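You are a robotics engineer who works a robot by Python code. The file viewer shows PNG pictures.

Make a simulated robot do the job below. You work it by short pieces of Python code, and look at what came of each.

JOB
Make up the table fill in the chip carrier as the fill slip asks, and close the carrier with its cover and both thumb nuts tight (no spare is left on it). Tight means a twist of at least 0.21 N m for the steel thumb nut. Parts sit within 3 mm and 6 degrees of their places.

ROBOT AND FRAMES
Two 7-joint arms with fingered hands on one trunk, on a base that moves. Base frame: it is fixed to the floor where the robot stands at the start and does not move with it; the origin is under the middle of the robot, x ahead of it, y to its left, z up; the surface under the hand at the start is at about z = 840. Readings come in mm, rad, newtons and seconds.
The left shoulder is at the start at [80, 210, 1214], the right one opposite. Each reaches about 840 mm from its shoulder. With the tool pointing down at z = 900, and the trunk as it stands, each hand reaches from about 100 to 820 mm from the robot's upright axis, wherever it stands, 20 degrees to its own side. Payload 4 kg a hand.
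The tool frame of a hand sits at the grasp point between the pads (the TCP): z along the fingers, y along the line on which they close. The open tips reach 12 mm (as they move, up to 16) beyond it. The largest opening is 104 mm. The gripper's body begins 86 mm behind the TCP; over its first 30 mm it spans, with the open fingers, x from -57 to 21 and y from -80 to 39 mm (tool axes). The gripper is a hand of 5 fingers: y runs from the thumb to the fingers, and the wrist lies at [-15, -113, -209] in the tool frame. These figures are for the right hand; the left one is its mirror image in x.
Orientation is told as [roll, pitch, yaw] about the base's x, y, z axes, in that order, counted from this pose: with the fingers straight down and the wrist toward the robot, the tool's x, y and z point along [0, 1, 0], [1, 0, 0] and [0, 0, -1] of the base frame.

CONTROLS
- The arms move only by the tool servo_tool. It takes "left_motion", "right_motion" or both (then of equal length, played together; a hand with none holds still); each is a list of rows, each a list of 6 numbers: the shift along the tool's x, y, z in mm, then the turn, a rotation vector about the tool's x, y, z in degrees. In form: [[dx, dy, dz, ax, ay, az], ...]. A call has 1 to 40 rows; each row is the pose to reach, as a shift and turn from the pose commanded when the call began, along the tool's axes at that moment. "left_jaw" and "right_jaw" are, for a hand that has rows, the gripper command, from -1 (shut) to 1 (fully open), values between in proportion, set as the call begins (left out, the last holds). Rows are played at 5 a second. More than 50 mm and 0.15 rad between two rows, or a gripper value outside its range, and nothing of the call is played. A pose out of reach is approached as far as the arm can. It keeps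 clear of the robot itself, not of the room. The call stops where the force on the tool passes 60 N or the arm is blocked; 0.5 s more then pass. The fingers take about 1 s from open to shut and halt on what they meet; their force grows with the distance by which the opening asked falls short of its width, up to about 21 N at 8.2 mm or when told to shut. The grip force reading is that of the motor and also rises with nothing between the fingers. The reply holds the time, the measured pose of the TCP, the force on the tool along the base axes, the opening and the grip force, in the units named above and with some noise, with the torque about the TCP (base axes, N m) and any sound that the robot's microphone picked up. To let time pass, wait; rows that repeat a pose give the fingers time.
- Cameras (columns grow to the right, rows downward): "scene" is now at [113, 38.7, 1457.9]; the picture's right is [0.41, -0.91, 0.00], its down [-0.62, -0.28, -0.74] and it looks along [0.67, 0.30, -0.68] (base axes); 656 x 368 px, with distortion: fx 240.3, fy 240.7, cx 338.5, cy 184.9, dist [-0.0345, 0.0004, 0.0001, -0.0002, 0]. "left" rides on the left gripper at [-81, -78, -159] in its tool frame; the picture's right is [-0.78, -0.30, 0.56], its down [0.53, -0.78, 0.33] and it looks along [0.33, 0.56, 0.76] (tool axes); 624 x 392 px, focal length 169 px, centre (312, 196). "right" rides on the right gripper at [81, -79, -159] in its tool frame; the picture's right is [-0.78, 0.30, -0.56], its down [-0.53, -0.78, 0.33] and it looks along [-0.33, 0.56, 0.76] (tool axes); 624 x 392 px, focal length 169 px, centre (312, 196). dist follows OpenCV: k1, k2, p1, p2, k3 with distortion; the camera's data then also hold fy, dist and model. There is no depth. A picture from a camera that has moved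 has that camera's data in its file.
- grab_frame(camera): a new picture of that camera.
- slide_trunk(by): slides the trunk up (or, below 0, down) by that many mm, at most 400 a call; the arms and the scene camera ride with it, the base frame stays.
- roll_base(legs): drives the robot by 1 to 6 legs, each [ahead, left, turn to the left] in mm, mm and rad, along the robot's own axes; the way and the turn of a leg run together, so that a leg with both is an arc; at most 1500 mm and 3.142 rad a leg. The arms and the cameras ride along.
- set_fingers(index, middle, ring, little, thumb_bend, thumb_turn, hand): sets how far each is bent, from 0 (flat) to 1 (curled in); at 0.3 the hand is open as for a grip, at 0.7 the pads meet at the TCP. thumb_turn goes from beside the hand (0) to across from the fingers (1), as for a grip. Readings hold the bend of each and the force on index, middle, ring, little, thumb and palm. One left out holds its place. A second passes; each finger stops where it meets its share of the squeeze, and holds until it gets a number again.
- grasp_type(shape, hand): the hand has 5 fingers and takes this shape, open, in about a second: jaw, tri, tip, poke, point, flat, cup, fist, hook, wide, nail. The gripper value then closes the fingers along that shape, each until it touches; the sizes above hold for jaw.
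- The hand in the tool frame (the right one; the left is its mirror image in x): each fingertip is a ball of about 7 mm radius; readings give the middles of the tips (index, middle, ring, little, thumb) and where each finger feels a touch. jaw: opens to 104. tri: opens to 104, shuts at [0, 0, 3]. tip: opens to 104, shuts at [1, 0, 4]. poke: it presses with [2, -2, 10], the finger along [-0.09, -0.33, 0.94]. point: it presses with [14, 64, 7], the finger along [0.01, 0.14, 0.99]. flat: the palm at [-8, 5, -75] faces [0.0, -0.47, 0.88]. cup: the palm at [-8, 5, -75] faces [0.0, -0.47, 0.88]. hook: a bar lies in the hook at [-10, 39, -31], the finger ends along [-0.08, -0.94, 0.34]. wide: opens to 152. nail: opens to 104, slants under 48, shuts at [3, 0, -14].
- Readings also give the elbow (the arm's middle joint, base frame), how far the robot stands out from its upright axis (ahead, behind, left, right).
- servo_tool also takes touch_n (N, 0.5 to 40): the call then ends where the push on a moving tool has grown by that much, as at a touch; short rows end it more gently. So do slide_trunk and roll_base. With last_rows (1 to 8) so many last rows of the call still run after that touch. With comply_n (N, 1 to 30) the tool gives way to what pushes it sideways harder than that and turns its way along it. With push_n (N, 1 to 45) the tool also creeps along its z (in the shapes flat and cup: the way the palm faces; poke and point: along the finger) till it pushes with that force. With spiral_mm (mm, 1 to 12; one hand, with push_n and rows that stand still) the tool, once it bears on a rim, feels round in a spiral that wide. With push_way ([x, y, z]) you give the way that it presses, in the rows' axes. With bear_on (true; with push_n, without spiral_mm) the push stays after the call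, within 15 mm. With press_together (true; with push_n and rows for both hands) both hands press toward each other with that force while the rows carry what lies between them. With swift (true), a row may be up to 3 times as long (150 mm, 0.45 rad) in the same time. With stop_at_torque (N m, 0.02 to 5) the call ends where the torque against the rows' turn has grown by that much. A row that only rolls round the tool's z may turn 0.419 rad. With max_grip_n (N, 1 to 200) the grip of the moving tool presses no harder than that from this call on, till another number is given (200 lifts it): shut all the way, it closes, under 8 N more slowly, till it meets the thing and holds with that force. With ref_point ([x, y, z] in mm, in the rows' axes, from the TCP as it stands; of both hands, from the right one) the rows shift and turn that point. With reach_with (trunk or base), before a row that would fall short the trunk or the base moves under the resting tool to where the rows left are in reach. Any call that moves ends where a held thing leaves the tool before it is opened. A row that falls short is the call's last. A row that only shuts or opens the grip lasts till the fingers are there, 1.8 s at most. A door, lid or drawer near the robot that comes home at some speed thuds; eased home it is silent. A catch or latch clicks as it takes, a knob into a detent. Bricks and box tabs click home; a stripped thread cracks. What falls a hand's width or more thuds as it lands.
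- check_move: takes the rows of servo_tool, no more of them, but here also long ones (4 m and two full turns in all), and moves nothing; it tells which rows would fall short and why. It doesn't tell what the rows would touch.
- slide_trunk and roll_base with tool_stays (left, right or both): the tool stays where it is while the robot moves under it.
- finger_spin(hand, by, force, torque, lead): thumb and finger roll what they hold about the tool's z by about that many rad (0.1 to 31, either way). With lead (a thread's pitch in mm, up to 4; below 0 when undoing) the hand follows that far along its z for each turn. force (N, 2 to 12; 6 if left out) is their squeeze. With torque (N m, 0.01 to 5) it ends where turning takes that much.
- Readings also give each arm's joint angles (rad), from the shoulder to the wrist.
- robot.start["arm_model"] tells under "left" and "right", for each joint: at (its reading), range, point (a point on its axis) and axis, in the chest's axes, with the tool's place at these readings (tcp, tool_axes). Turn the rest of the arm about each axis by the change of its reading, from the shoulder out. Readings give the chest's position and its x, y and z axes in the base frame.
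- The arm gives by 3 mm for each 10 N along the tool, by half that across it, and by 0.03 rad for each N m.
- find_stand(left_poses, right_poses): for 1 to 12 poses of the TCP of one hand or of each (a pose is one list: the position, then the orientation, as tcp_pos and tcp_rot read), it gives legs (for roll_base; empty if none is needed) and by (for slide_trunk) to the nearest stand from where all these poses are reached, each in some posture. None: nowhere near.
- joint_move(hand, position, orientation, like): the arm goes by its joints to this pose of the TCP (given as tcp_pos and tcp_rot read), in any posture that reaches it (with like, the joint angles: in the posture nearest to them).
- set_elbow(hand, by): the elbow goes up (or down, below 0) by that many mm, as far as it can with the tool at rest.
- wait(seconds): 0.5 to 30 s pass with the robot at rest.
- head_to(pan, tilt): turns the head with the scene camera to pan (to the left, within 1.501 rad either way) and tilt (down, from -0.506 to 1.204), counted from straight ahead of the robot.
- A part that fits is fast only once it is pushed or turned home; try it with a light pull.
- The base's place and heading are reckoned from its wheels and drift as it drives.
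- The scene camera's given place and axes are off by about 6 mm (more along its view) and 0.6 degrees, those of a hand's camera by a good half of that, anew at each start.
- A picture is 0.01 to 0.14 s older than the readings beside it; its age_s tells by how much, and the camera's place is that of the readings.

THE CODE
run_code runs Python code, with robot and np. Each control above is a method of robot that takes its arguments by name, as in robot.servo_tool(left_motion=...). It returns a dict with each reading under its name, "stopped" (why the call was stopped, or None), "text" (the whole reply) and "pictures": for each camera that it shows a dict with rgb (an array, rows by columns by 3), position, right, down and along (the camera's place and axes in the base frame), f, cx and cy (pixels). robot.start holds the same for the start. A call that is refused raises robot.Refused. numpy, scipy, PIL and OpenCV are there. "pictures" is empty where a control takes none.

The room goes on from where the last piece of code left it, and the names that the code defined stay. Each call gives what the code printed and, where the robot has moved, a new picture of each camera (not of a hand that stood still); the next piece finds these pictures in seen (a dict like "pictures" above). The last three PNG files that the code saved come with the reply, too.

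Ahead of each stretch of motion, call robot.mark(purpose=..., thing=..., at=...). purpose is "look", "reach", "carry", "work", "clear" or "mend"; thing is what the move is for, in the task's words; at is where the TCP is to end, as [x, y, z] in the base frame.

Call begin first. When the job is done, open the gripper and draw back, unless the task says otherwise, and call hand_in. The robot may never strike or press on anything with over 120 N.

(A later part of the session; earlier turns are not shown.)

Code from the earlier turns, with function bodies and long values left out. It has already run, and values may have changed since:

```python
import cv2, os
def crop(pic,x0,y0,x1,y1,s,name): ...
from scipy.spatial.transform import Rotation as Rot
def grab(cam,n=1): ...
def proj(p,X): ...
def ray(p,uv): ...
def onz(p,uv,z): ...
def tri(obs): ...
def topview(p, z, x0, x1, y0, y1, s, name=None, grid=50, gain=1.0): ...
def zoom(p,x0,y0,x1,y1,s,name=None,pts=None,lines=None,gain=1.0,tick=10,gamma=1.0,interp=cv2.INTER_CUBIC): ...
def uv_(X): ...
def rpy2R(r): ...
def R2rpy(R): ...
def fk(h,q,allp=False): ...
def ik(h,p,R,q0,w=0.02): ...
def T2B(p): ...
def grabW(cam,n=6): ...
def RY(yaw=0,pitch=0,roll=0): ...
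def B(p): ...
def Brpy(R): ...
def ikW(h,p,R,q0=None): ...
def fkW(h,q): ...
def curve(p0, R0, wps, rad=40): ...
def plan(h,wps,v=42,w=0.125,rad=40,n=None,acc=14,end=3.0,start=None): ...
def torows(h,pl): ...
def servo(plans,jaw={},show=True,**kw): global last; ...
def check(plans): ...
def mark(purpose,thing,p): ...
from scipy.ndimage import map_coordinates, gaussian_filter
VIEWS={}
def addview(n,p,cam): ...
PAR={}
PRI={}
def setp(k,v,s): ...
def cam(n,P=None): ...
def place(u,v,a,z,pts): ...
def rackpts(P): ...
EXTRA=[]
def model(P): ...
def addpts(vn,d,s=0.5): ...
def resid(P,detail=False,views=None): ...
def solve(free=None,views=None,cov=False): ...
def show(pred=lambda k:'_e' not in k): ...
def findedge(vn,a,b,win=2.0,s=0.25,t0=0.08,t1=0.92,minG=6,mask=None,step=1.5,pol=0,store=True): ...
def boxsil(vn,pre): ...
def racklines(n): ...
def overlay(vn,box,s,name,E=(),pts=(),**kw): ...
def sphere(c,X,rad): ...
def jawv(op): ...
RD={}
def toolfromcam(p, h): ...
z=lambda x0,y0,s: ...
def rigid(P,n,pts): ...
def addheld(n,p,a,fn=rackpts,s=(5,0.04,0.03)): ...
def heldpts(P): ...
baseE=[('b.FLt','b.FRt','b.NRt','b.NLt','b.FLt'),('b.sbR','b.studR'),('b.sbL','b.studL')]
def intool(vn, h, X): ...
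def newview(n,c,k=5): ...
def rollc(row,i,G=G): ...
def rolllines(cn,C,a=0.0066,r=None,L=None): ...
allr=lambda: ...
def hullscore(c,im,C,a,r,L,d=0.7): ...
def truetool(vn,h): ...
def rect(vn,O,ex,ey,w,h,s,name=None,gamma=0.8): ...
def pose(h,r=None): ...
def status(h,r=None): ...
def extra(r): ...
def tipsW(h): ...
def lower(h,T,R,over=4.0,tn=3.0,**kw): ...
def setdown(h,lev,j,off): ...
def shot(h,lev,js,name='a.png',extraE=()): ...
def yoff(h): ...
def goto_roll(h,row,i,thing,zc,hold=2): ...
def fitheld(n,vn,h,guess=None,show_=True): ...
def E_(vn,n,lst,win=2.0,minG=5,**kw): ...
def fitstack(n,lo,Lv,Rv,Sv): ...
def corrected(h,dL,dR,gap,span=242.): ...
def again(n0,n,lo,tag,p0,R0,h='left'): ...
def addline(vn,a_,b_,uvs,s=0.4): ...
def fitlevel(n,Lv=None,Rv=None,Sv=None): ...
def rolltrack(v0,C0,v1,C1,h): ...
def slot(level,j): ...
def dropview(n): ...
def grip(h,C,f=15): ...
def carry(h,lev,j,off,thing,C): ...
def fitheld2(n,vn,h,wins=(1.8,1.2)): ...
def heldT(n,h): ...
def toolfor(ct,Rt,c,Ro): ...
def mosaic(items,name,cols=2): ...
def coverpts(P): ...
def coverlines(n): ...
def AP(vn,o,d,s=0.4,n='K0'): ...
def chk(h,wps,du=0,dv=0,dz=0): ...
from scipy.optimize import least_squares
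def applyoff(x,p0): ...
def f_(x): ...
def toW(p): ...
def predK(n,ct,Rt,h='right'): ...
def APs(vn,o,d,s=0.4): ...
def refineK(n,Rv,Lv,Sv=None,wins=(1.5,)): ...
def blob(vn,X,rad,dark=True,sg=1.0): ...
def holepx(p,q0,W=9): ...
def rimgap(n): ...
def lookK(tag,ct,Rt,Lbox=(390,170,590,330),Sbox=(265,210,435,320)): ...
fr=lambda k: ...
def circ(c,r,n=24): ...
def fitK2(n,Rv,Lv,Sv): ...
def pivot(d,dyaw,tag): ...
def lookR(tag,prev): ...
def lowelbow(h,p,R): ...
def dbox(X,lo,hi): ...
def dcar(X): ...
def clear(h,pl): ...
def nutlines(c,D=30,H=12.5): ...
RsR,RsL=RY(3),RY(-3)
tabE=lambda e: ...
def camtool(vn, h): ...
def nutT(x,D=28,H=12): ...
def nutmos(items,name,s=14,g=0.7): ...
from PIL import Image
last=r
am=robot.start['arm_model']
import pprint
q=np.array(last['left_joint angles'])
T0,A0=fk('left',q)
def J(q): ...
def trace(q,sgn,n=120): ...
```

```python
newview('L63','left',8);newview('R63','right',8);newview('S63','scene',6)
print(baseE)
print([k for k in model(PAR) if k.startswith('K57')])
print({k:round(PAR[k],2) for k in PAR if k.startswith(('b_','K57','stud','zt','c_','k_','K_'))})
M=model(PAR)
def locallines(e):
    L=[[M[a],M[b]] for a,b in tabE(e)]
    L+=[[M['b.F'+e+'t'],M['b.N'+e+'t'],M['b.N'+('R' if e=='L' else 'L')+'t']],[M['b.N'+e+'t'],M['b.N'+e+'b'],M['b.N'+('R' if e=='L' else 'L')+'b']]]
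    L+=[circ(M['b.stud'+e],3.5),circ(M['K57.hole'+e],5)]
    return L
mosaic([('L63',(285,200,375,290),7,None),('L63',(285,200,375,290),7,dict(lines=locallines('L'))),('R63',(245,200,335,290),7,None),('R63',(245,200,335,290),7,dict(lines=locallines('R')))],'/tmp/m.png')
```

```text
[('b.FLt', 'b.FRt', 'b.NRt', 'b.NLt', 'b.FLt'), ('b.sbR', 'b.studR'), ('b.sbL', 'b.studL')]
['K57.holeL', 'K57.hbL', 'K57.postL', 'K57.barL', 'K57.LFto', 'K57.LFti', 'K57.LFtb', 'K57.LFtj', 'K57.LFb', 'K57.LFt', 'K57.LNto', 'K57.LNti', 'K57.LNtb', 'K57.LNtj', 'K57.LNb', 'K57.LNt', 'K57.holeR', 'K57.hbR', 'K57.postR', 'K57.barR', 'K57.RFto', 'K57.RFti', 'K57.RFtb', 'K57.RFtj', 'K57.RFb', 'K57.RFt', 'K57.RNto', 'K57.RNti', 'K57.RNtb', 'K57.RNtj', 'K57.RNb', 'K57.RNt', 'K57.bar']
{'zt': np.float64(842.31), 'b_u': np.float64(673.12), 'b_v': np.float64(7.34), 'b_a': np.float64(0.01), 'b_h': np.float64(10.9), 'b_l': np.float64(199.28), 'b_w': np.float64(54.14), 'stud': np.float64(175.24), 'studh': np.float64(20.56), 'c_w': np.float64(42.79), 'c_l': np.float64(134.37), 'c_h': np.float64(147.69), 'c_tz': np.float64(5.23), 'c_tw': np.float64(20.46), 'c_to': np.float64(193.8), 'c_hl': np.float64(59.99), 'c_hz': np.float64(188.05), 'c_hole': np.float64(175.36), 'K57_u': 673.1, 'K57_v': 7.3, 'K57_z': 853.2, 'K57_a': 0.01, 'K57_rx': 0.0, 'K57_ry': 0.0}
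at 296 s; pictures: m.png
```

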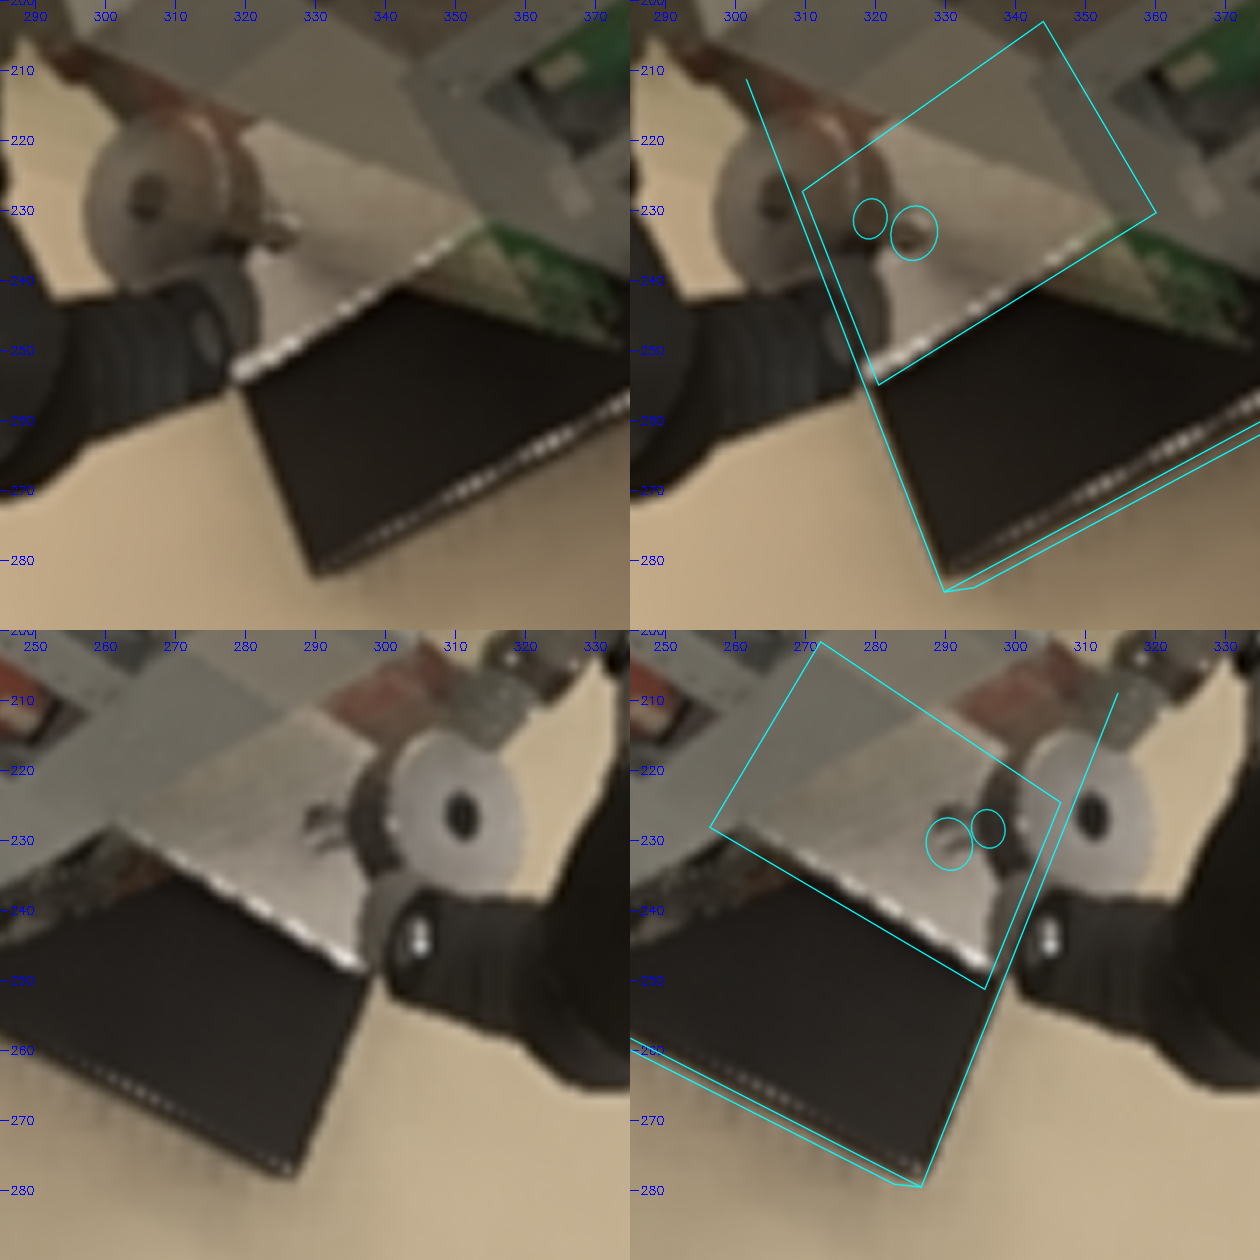

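```python
for vn in('L63','R63'):
    for i in range(3): PRI[f'{vn}_e{i}']=(0.,2.0)
def loc(vn,h,e,first=True):
    o='R' if e=='L' else 'L'
    for it in range(3):
        w=3.0 if (it==0 and first) else 1.3
        E_(vn,'b',[('F'+e+'t','N'+e+'t',0.75,0.95),('N'+e+'b','N'+o+'b',0.02,0.5)],win=w,minG=8)
        solve(lambda k:k.startswith(vn+'_e'),[vn])
    d=resid(PAR,True,[vn])
    for k,v in d.items(): print('  ',k[1:],np.round(v,2))
    t,R=truetool(vn,h);print(vn,'true tool',t.round(2),np.degrees(R2rpy(R)).round(2),'pose',pose(h)[0].round(2),[round(PAR[f'{vn}_e{i}'],4) for i in range(6)])
loc('L63','left','L');loc('R63','right','R')
mosaic([('L63',(295,210,345,260),12,None),('L63',(295,210,345,260),12,dict(lines=locallines('L'))),('R63',(270,205,320,255),12,None),('R63',(270,205,320,255),12,dict(lines=locallines('R')))],'/tmp/m.png')
mosaic([('L63',(285,180,485,300),6,dict(lines=locallines('L'))),('R63',(135,180,335,300),6,dict(lines=locallines('R')))],'/tmp/m2.png',1)
```

```text
('b.FLt', 'b.NLt') [-0.  0. 12.]
   ('b.NLb', 'b.NRb') [-0.03  0.54 51.  ]
L63 true tool [670.84 182.59 897.59] [ 0.21 -0.21 -2.91] pose [672.63 182.07 897.66] [np.float64(0.2603), np.float64(1.3976), np.float64(-0.7667), np.float64(-0.0014), np.float64(-0.0003), np.float64(-0.0016)]
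   ('b.FRt', 'b.NRt') [-0.    0.06 11.  ]
   ('b.NRb', 'b.NLb') [ 0.01  0.55 60.  ]
R63 true tool [ 675.24 -171.34  901.27] [-0.21  0.09  2.88] pose [ 676.54 -171.59  901.61] [np.float64(-0.783), np.float64(0.8641), np.float64(-0.5468), np.float64(-0.0004), np.float64(-0.0001), np.float64(0.0004)]
at 296 s; pictures: m.png, m2.png
```

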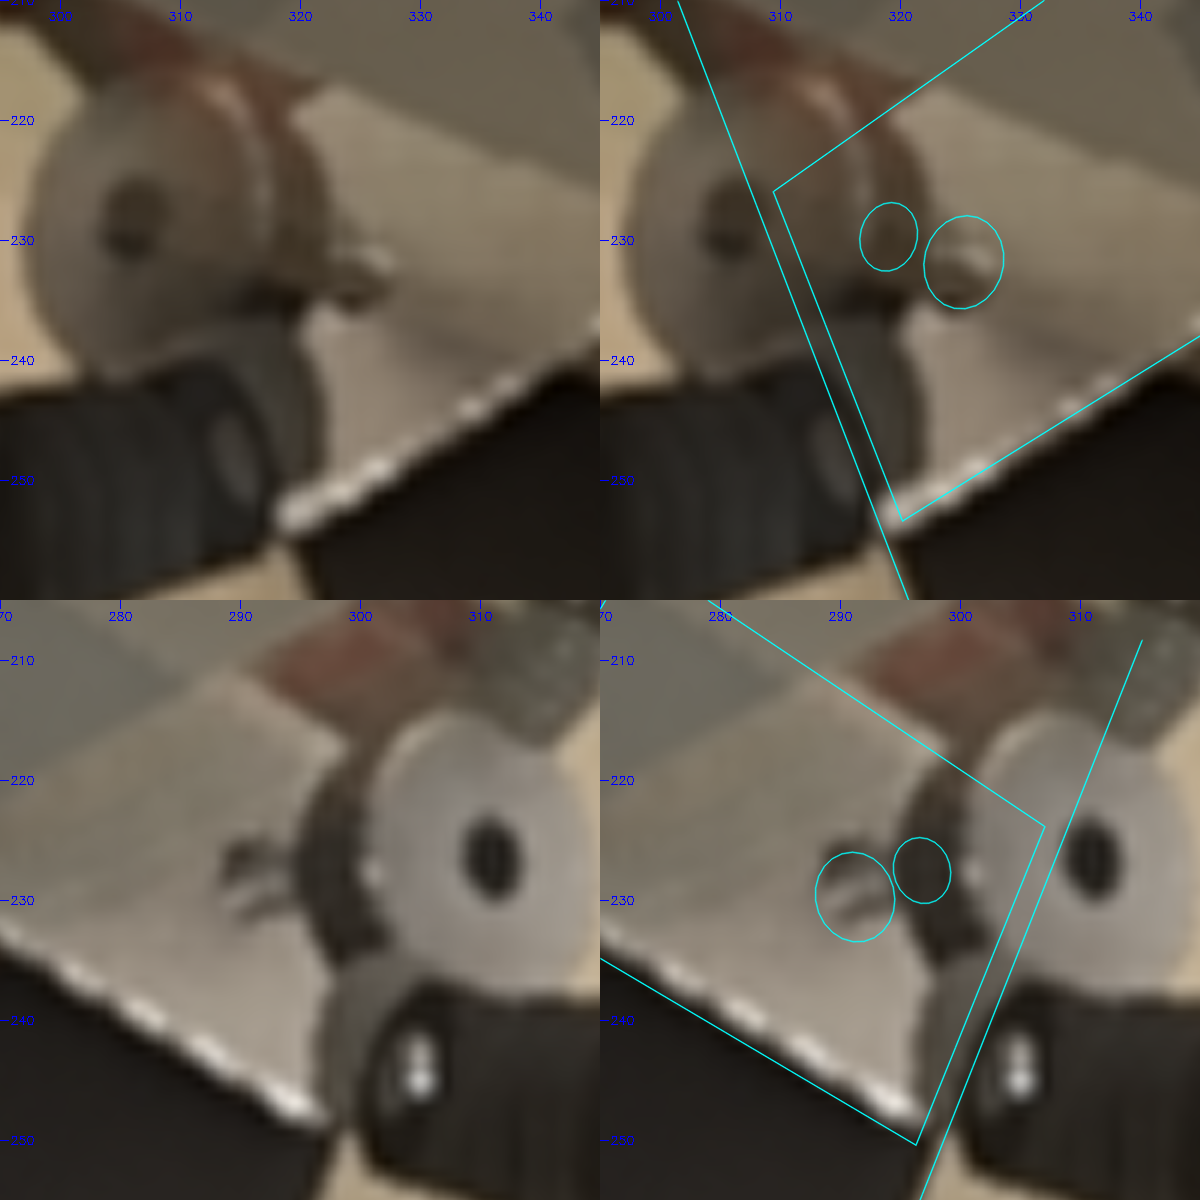

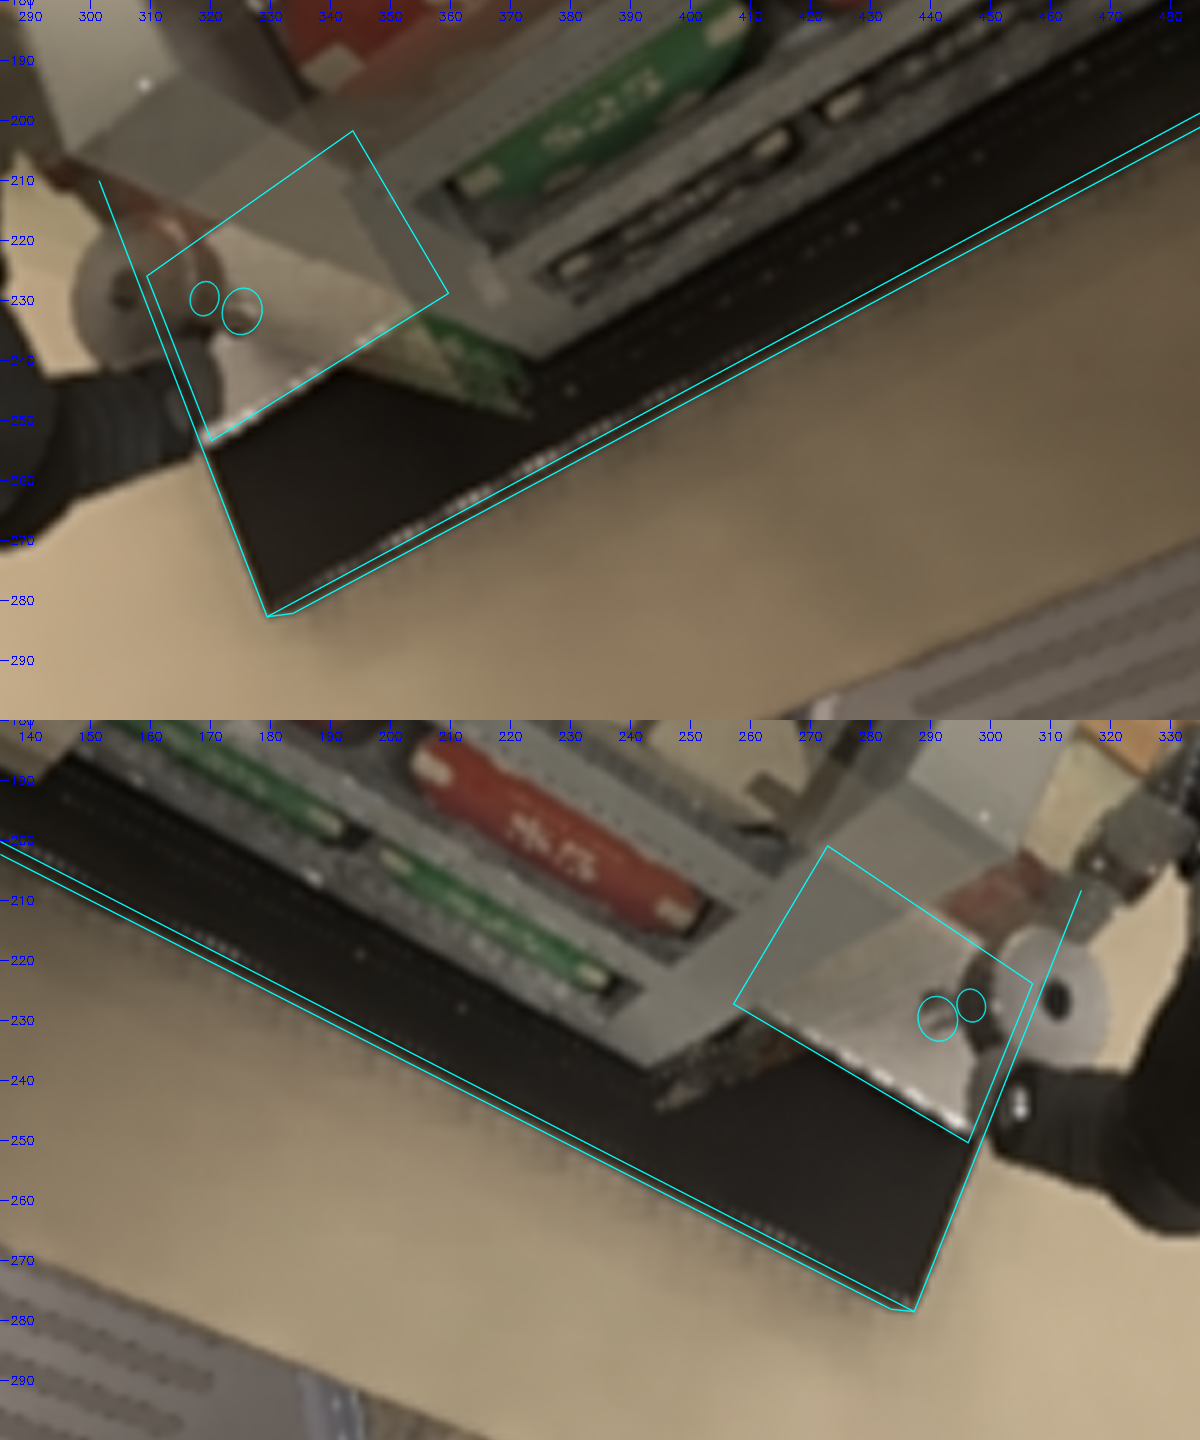

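```python
def edgepts(c,P3,win=1.6,minG=6):
    q=proj(c,P3);tg=np.gradient(q,axis=0);tg/=np.linalg.norm(tg,axis=1,keepdims=True);nm=np.stack([-tg[:,1],tg[:,0]],1)
    offs=np.arange(-win-1,win+1.01,0.1);X=q[:,None,:]+nm[:,None,:]*offs[None,:,None]
    prof=cv2.remap(c['f32'],X[...,0].astype(np.float32),X[...,1].astype(np.float32),cv2.INTER_CUBIC)
    G=gaussian_filter(np.linalg.norm(prof[:,10:]-prof[:,:-10],axis=2),(0,2));o=offs[5:-5];i=G.argmax(1)
    return q+nm*o[i][:,None],G.max(1),o[i]
def tipl(h,r=None):
    r=r or last;return [np.array(r[h+'_fingertips'][i],float) for i in(0,4)]
ims=[]
for vn,h,x in(('L63','left',[2.9,-1.3,5.2,0,0]),('R63','right',[-0.5,-3.4,5.2,0,0])):
    c=camtool(vn,h);b=(290,205,330,255) if h=='left' else (289,205,329,255)
    ims.append(zoom(c,*b,15,gamma=0.65))
    L=nutT(np.array(x,float))
    ims.append(zoom(c,*b,15,gamma=0.65,lines=L,pts=tipl(h)))
    print(h,c['position'].round(2),tipl(h))
Image.fromarray(np.vstack([np.hstack(ims[:2]),np.hstack(ims[2:])])).save('/tmp/m.png')
```

```text
left [ -86.    -78.86 -152.78] [array([ 0.6, 19.2,  4.8]), array([  0.2, -19.9,   2.9])]
right [  82.98  -83.03 -159.88] [array([ 0.6, 18.1,  4.1]), array([  0.5, -20.9,   2.6])]
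at 296 s; pictures: m.png
```

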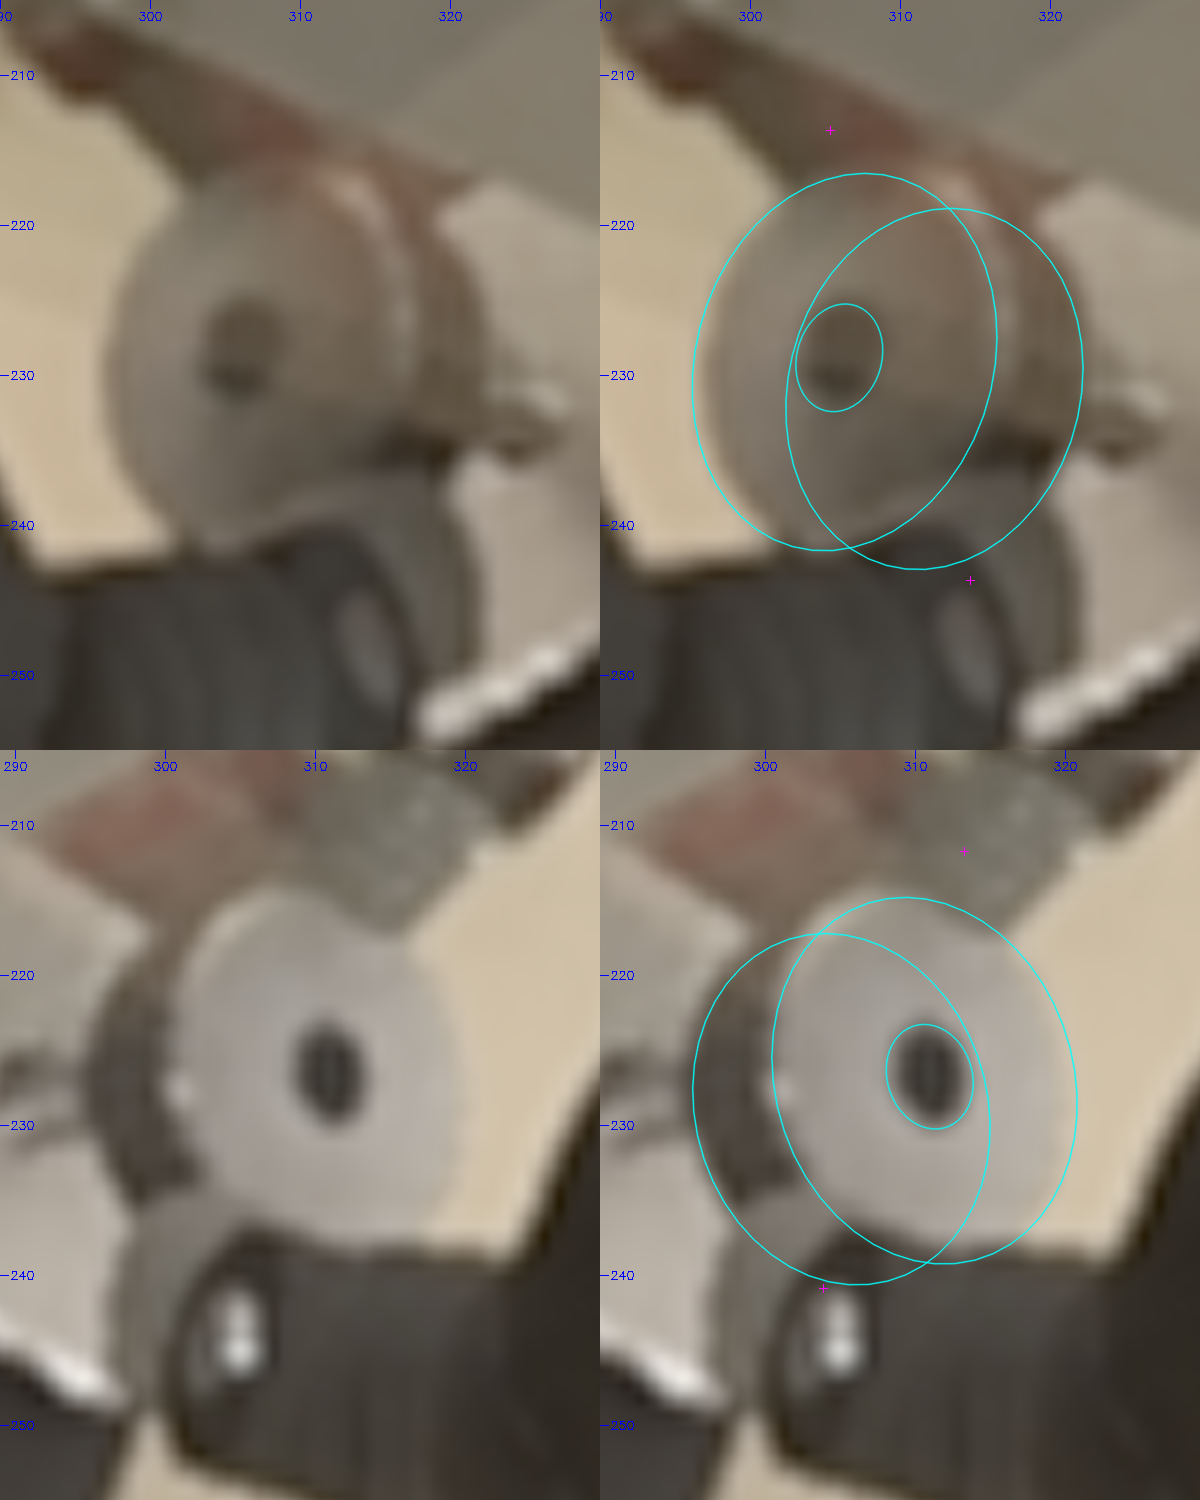

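```python
def ringP(x,r,zz,a):
    Rn=Rot.from_rotvec([x[3],x[4],0]).as_matrix()
    return np.c_[r*np.cos(a),r*np.sin(a),np.full(len(a),zz)]@Rn.T+x[:3]
def fitnut(vn,h,x0,r=None,verbose=True,D=28.,H=12.,ysig=0.5):
    c=camtool(vn,h);x=np.array(x0,float);sx=-1 if h=='left' else 1
    t=tipl(h,r or RD[vn]);yc=(t[0][1]+t[1][1])/2
    # angles given for the right hand; mirrored for the left
    def ang(a0,a1,n): 
        a=np.radians(np.linspace(a0,a1,n));return a if sx>0 else np.pi-a
    arcs=[('hole',3.7,-H/2,ang(0,345,24)),('out',D/2,-H/2,ang(140,225,12)),('bot',D/2,H/2,ang(-40,35,12)),('topin',D/2-0.3,-H/2,ang(-45,30,10))]
    for it in range(4):
        obs=[]
        for n,rr,zz,a in arcs:
            pts,G,o=edgepts(c,ringP(x,rr,zz,a),win=1.6 if it<2 else 1.0);ok=G>5
            if n=='topin' and h=='left': continue
            obs.append((n,rr,zz,a[ok],pts[ok]))
        def f(p):
            out=[]
            for n,rr,zz,a,pts in obs:
                if n=='hole': rr=p[5]
                q=proj(c,ringP(p,rr,zz,a));q2=proj(c,ringP(p,rr,zz,a+0.01));tg=q2-q;tg/=np.linalg.norm(tg,axis=1,keepdims=True)
                out.append(((pts-q)*np.c_[-tg[:,1],tg[:,0]]).sum(1)/0.5)
            return np.r_[np.concatenate(out),(p[1]-yc)/ysig,p[3]/0.08,p[4]/0.15]
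        s=least_squares(f,np.r_[x[:5],3.7],loss='soft_l1');x=s.x[:5]
    sd=np.sqrt(np.diag(np.linalg.inv(s.jac.T@s.jac)))
    if verbose: print(vn,'centre',x[:3].round(2),'tilt deg',np.degrees(x[3:]).round(1),'hole r',s.x[5].round(2),'sd',sd[:3].round(2),np.degrees(sd[3:5]).round(1),'yc',yc,'cost',round(s.cost,1),'bottom',ringP(x,0,H/2,np.zeros(1))[0].round(2))
    return x
xL=fitnut('L63','left',[2,-1.3,5.2,0,0]);xR=fitnut('R63','right',[-0.5,-3.4,5.2,0,0])
nutmos([('L63','left',None),('L63','left',xL),('R63','right',None),('R63','right',xR)],'/tmp/m.png',s=13)
print([k for k in VIEWS if k[1:] in('59','60','61','62')])
```

```text
L63 centre [ 2.28 -0.85  5.42] tilt deg [ 1.4 -2.1] hole r 3.97 sd [0.64 0.57 1.09] [2.4 1.6] yc -0.34999999999999964 cost 6.7 bottom [ 2.06 -1.   11.41]
R63 centre [ 1.04 -3.99  3.65] tilt deg [-0.1  2.2] hole r 3.59 sd [0.74 0.81 1.49] [2.3 1.3] yc -1.3999999999999986 cost 17.6 bottom [ 1.27 -3.98  9.65]
['R59', 'L59', 'R60', 'L60', 'R61', 'L61', 'R62', 'L62', 'S62']
at 296 s; pictures: m.png
```

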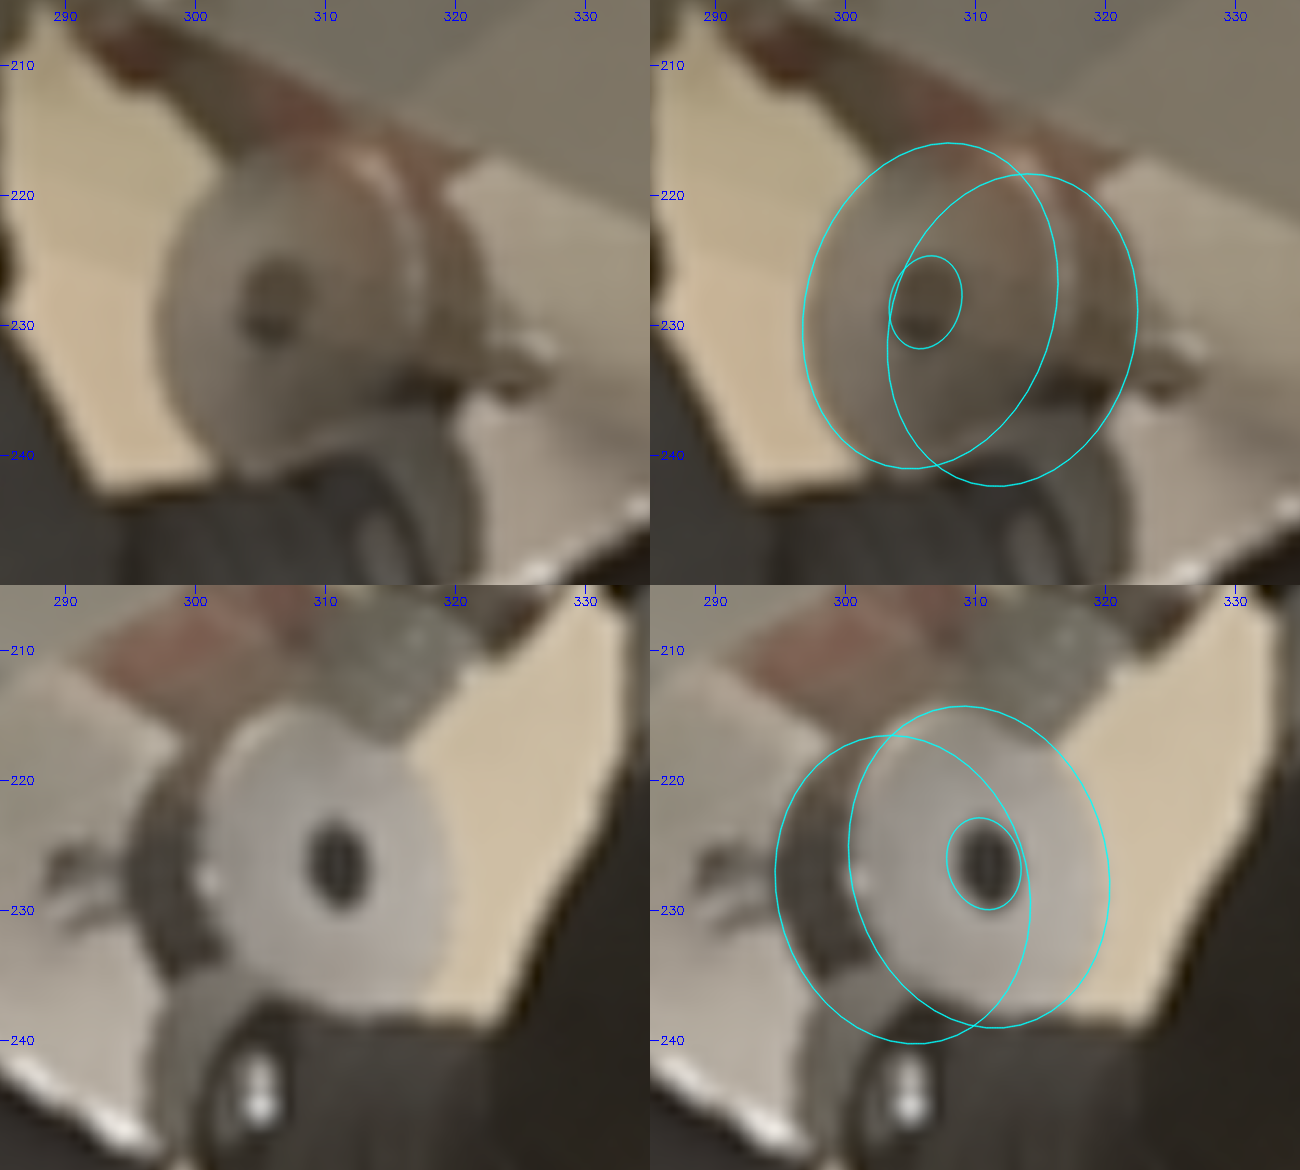

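```python
def studfoot(P):
    d={'L':(0,P['stud'],P['b_h']+P['c_tz']),'R':(0,-P['stud'],P['b_h']+P['c_tz'])}
    return {'sf'+k:v for k,v in place(P['b_u'],P['b_v'],P['b_a'],P['zt'],d).items()}
if 'sfL' not in model(PAR): EXTRA.append(studfoot)
M=model(PAR)
def studlines(e,r=4):
    M=model(PAR);return [circ(M['sf'+e],r),circ(M['b.stud'+e],r)]
mosaic([('L63',(312,220,336,244),25,None),('L63',(312,220,336,244),25,dict(lines=studlines('L'))),('R63',(280,216,304,240),25,None),('R63',(280,216,304,240),25,dict(lines=studlines('R')))],'/tmp/m.png')
print(proj(cam('L63'),M['sfL']),proj(cam('R63'),M['sfR']))
print([k for k in VIEWS][-24:])
```

```text
[325.27 231.74] [291.17 229.61]
['S54', 'R55', 'L55', 'S55', 'R56', 'L56', 'S56', 'R57', 'L57', 'S57', 'R58', 'L58', 'R59', 'L59', 'R60', 'L60', 'R61', 'L61', 'R62', 'L62', 'S62', 'L63', 'R63', 'S63']
at 296 s; pictures: m.png
```

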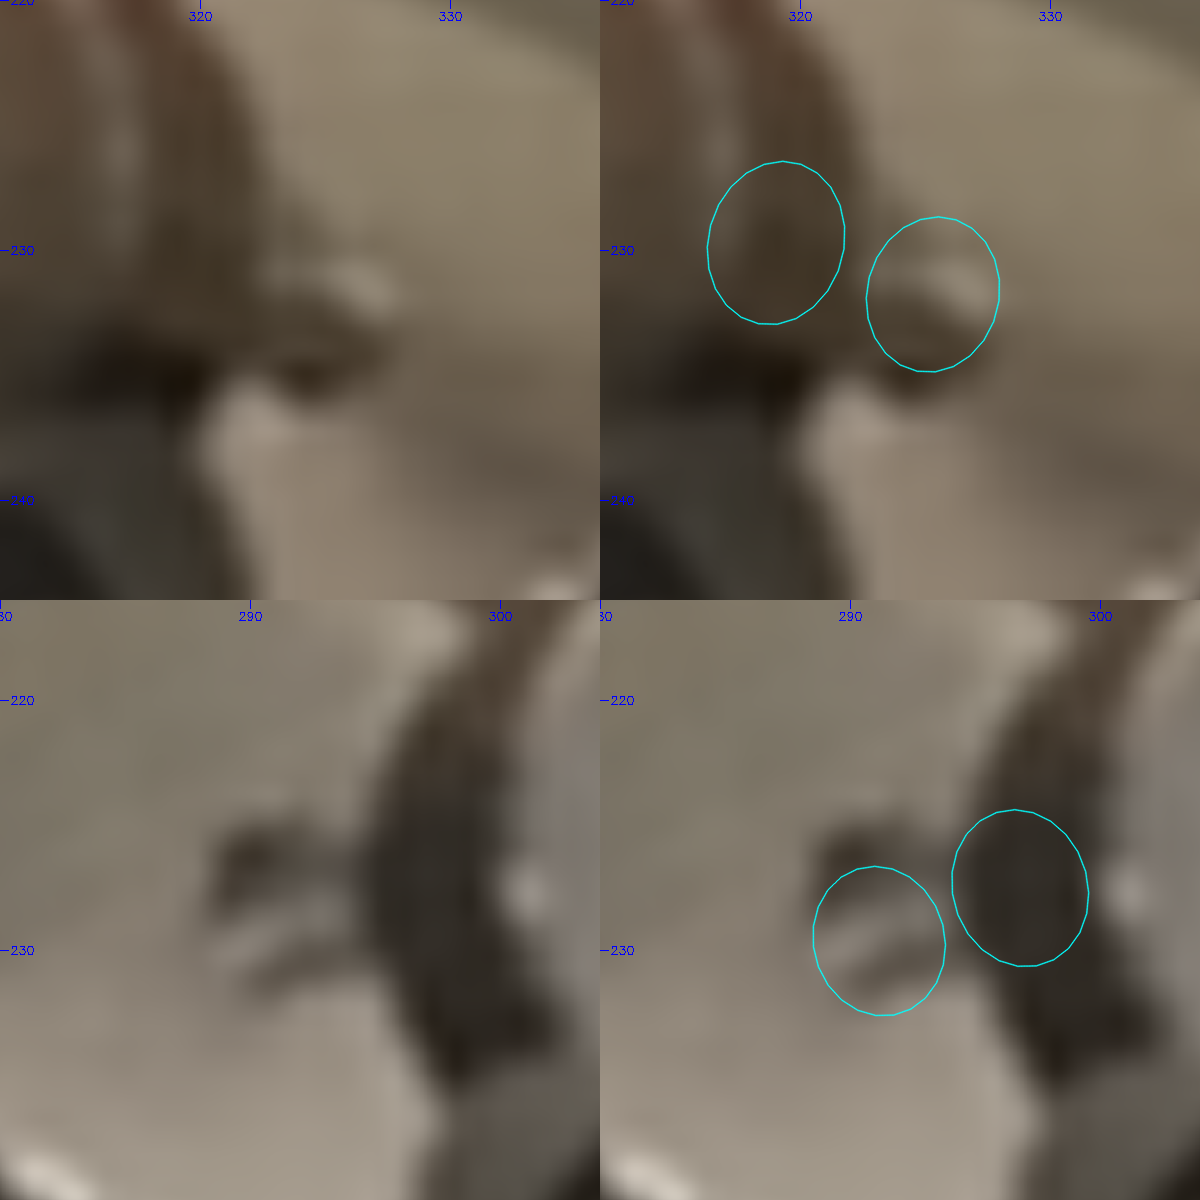

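```python
M=model(PAR)
NUT={'left':np.array([2.0,-0.8,11.4]),'right':np.array([-1.4,-2.2,13.5])}   # middle of the nut's underside, tool frame
for vn,h,e in(('L63','left','L'),('R63','right','R')):
    s=intool(vn,h,M['b.stud'+e]);f=intool(vn,h,M['sf'+e]);print(h,'stud top in tool',s.round(2),'foot',f.round(2),'shift',(s-NUT[h]).round(2))
    print(status(h))
print(RsR,RsL)
```

```text
left stud top in tool [-0.05  0.85 23.82] foot [-0.11  0.8  39.14] shift [-2.05  1.65 12.42]
left p=[672.6 182.1 897.7] rpy=[ 0.22 -0.22 -3.03] rd=[-2.4 -0.8 -0.7] F=[ 0.9  0.3 -0.9] T=[-0.04 -0.    0.  ] open=21.6 grip=7.6 ff=[7.5, 0.1, 0.1, 0.1, 7.6, 0.2] elbow=[ 378.  -18. 1207.] touch=[[1.2, 14.4, 3.5], None, None, None, [0.2, -14.9, 3.0]]
right stud top in tool [ 3.58 -0.55 27.49] foot [ 3.64 -0.53 42.81] shift [ 4.98  1.65 13.99]
right p=[ 676.5 -171.6  901.6] rpy=[-0.22  0.07  2.9 ] rd=[-2.7  0.4  0.3] F=[-0.3  0.1 -0.3] T=[-0.02 -0.04  0.  ] open=22.0 grip=7.9 ff=[8.4, 0.1, 0.0, 0.0, 8.4, 0.0] elbow=[ 262. -216. 1112.] touch=[[-0.1, 13.0, 4.1], None, None, None, [0.7, -16.1, 3.5]]
[[-0.05  1.    0.  ]
 [ 1.    0.05  0.  ]
 [ 0.    0.   -1.  ]] [[ 0.05  1.    0.  ]
 [ 1.   -0.05  0.  ]
 [ 0.    0.   -1.  ]]
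at 296 s; pictures: none, as the robot has not moved
```

```python
shL=np.array([-2.05,1.65,12.42-2.5]);shR=np.array([4.98,1.65,13.99-2.5])
def rows_to(sh,fr=(0.3,0.65,0.9,1.0),fl=(0.45,0.85,1.0,1.0)): return [[float(sh[0]*b),float(sh[1]*b),float(sh[2]*a),0,0,0] for a,b in zip(fr,fl)]
p,R=pose('right');pl,Rl=pose('left')
tgtR=p+R@shR;tgtL=pl+Rl@shL
mark('carry','thumb nuts',tgtR)
r=robot.servo_tool(left_motion=rows_to(shL),right_motion=rows_to(shR));last=r
print(r['stopped'],extra(r));print(status('left'),tgtL.round(1));print(status('right'),tgtR.round(1))
def relook(n,h,prev):
    vn=('L' if h=='left' else 'R')+str(n);e=vn[0];newview(vn,h,8)
    for i in range(6):
        PRI[f'{vn}_e{i}']=(PAR[f'{prev}_e{i}'],0.5 if i<3 else 0.001);PAR[f'{vn}_e{i}']=PAR[f'{prev}_e{i}']
    loc(vn,h,e,first=False);M=model(PAR)
    s=intool(vn,h,M['b.stud'+e]);print(h,'stud top in tool',s.round(2),'shift',(s-NUT[h]).round(2));return s
relook(64,'left','L63');relook(64,'right','R63')
xL=fitnut('L64','left',xL);xR=fitnut('R64','right',xR)
mosaic([('L64',(290,205,340,255),12,None),('L64',(290,205,340,255),12,dict(lines=locallines('L')[:6]+studlines('L'))),('R64',(280,205,330,255),12,None),('R64',(280,205,330,255),12,dict(lines=locallines('R')[:6]+studlines('R')))],'/tmp/m.png')
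```

```text
None 
left p=[672.1 181.1 886.6] rpy=[ 0.26 -0.21 -3.06] rd=[-2.8 -1.7 -0.6] F=[ 0.  -0.4 -0.6] T=[-0.01 -0.01  0.01] open=21.6 grip=8.0 ff=[7.3, 0.0, 0.0, 0.0, 7.4, 0.0] elbow=[ 372.  -12. 1199.] touch=[[0.8, 14.2, 4.4], None, None, None, [0.7, -15.6, 3.1]] [674.2 180.  887.7]
right p=[ 677.  -165.3  889.8] rpy=[-0.26  0.16  2.93] rd=[-3.7 -0.1 -1.5] F=[-0.1  0.5 -1.1] T=[-0.01 -0.03 -0.01] open=21.9 grip=8.5 ff=[8.5, 0.1, 0.1, 0.0, 8.5, 0.0] elbow=[ 262. -213. 1112.] touch=[[-0.3, 12.6, 4.3], None, None, None, [-0.1, -16.1, 3.3]] [ 677.9 -166.6  890.1]
   ('b.FLt', 'b.NLt') [ 0.06  0.05 12.  ]
   ('b.NLb', 'b.NRb') [ 0.04  0.52 37.  ]
L64 true tool [670.62 181.12 886.29] [ 0.22 -0.21 -2.93] pose [672.09 181.13 886.61] [np.float64(0.6374), np.float64(0.9694), np.float64(-0.5636), np.float64(-0.0011), np.float64(-0.0001), np.float64(-0.0021)]
left stud top in tool [ 1.47  1.03 12.53] shift [-0.53  1.83  1.13]
   ('b.FRt', 'b.NRt') [ 0.    0.06 12.  ]
   ('b.NRb', 'b.NLb') [-0.04  0.52 50.  ]
R64 true tool [ 676.02 -165.02  889.48] [-0.26  0.16  2.93] pose [ 677.01 -165.27  889.75] [np.float64(-0.6582), np.float64(0.6752), np.float64(-0.4365), np.float64(-0.0), np.float64(-0.0001), np.float64(-0.0)]
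right stud top in tool [-2.72 -1.65 15.73] shift [-1.32  0.55  2.23]
L64 centre [ 1.92 -1.2   4.77] tilt deg [ 2.2 -1.8] hole r 4.0 sd [0.72 0.68 1.24] [2.4 1.6] yc -0.34999999999999964 cost 6.0 bottom [ 1.73 -1.44 10.77]
R64 centre [ 0.3  -3.58  4.16] tilt deg [-0.   2.9] hole r 3.76 sd [0.76 0.82 1.5 ] [2.3 1.2] yc -1.3999999999999986 cost 14.2 bottom [ 0.61 -3.58 10.15]
at 297 s; pictures: scene, right, left, m.png
```

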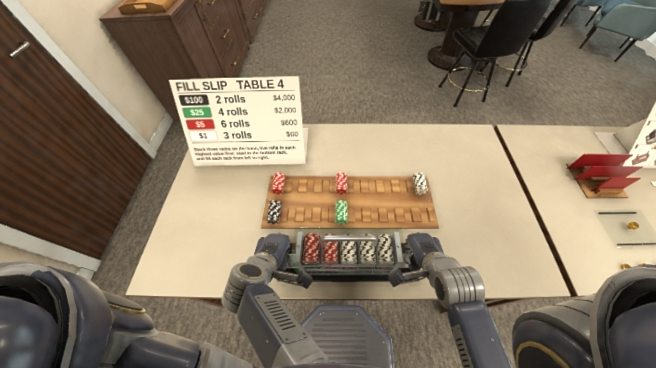

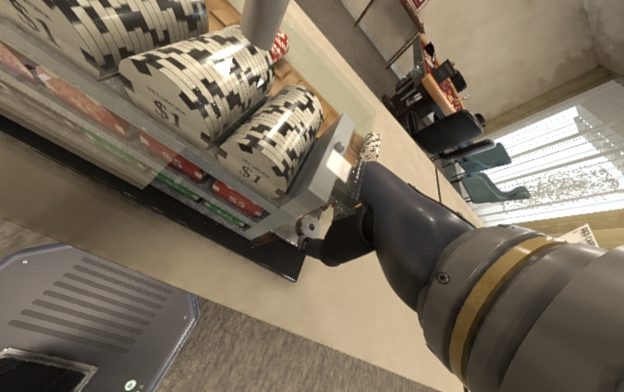

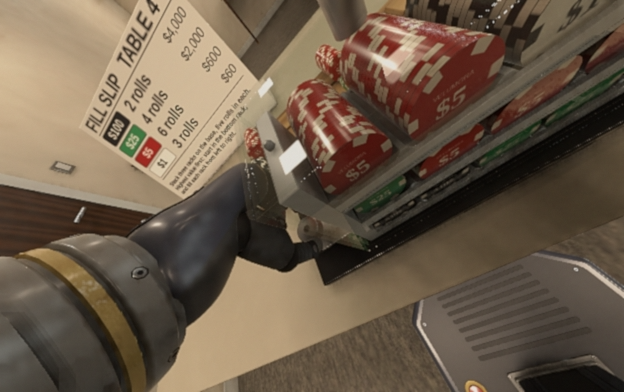

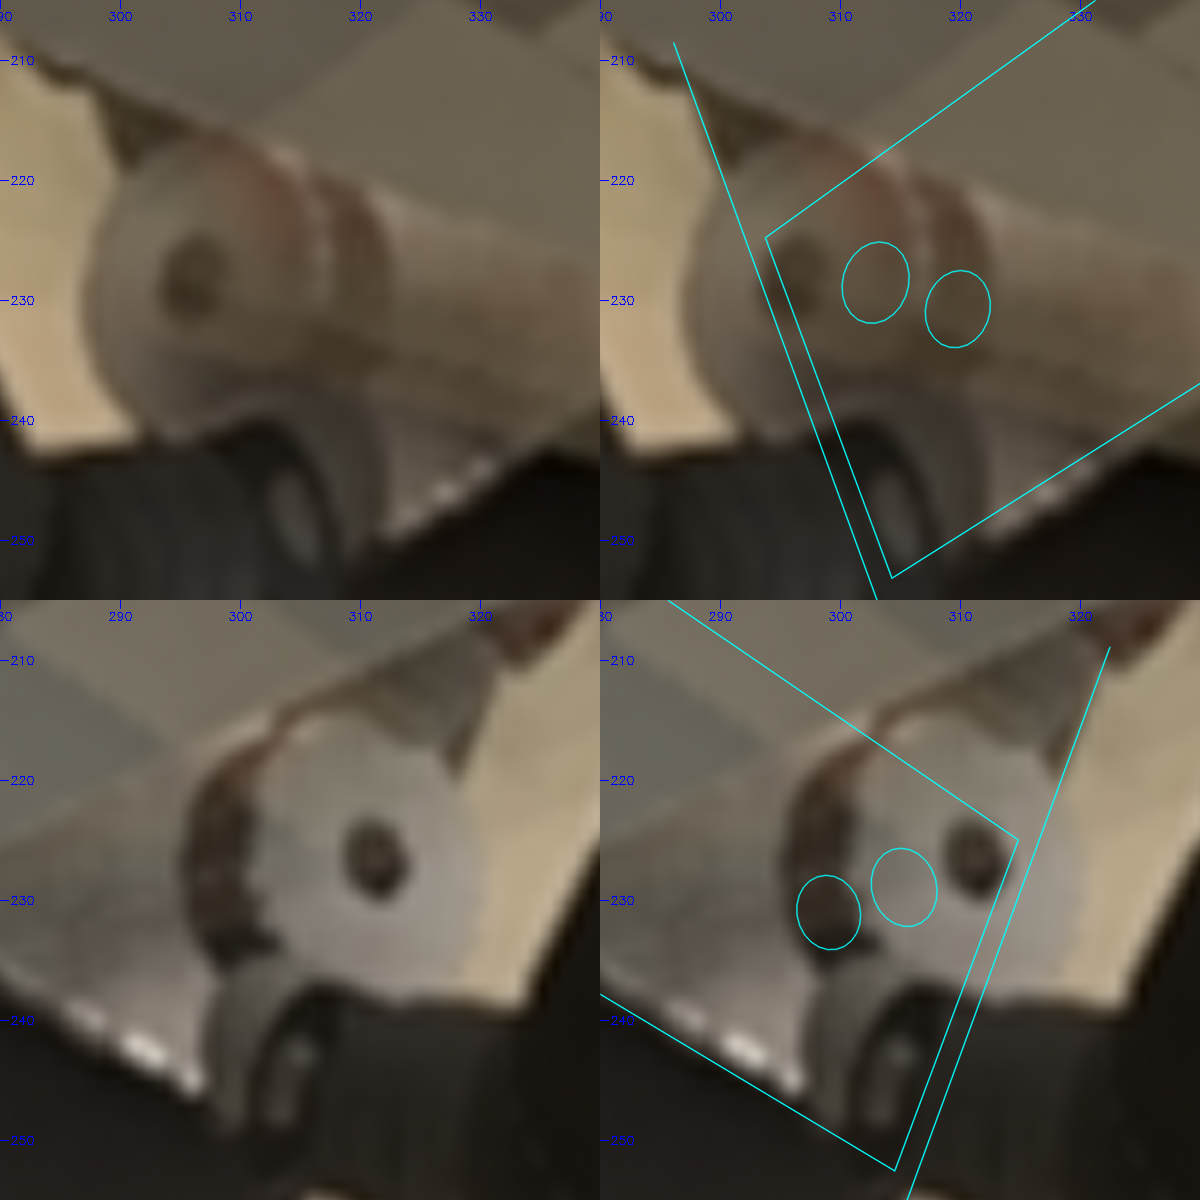

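```python
p,R=pose('right');mark('carry','right thumb nut',p+R@np.array([-1.2,0.5,6]))
rows=[[-1.2,0.5,0.8+0.9*i,0,0,0] for i in range(14)]
r=robot.servo_tool(right_motion=rows,touch_n=2.0);last=r
print(r['stopped'],extra(r));print(status('right'))
relook(65,'right','R64');xR=fitnut('R65','right',xR)
mosaic([('R64',(280,205,330,255),12,None),('R65',(280,205,330,255),12,None),('R65',(280,205,330,255),12,dict(lines=locallines('R')[:6]+studlines('R')))],'/tmp/m.png')
```

```text
stopped in row 12 (right hand): the force on the tool changed by as much as was asked; the commanded pose now lies on the row's line, as far along as the tool got 
right p=[ 678.5 -164.9  878.3] rpy=[-0.16  0.09  2.88] rd=[-4.2  0.2 -0.2] F=[ 1.9 -1.2 -2.7] T=[-0.03 -0.03  0.01] open=21.9 grip=8.2 ff=[9.3, 0.1, 0.0, 0.0, 7.1, 0.0] elbow=[ 262. -213. 1112.] touch=[[0.8, 14.2, 4.3], None, None, None, [-1.2, -14.8, 2.7]]
   ('b.FRt', 'b.NRt') [ 0.1   0.08 12.  ]
   ('b.NRb', 'b.NLb') [ 0.09  0.38 53.  ]
R65 true tool [ 676.71 -165.53  878.38] [-0.19  0.12  2.83] pose [ 678.5  -164.88  878.33] [np.float64(-0.1571), np.float64(1.4887), np.float64(-0.8329), np.float64(-0.0011), np.float64(0.0004), np.float64(0.0002)]
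right stud top in tool [-2.24 -2.34  4.62] shift [-0.84 -0.14 -8.88]
R65 centre [ 0.27 -3.77  2.55] tilt deg [-1.3 -2.2] hole r 3.88 sd [0.79 0.85 1.51] [2.3 1.3] yc -0.4499999999999993 cost 19.6 bottom [ 0.03 -3.64  8.55]
at 300 s; pictures: scene, right, m.png
```

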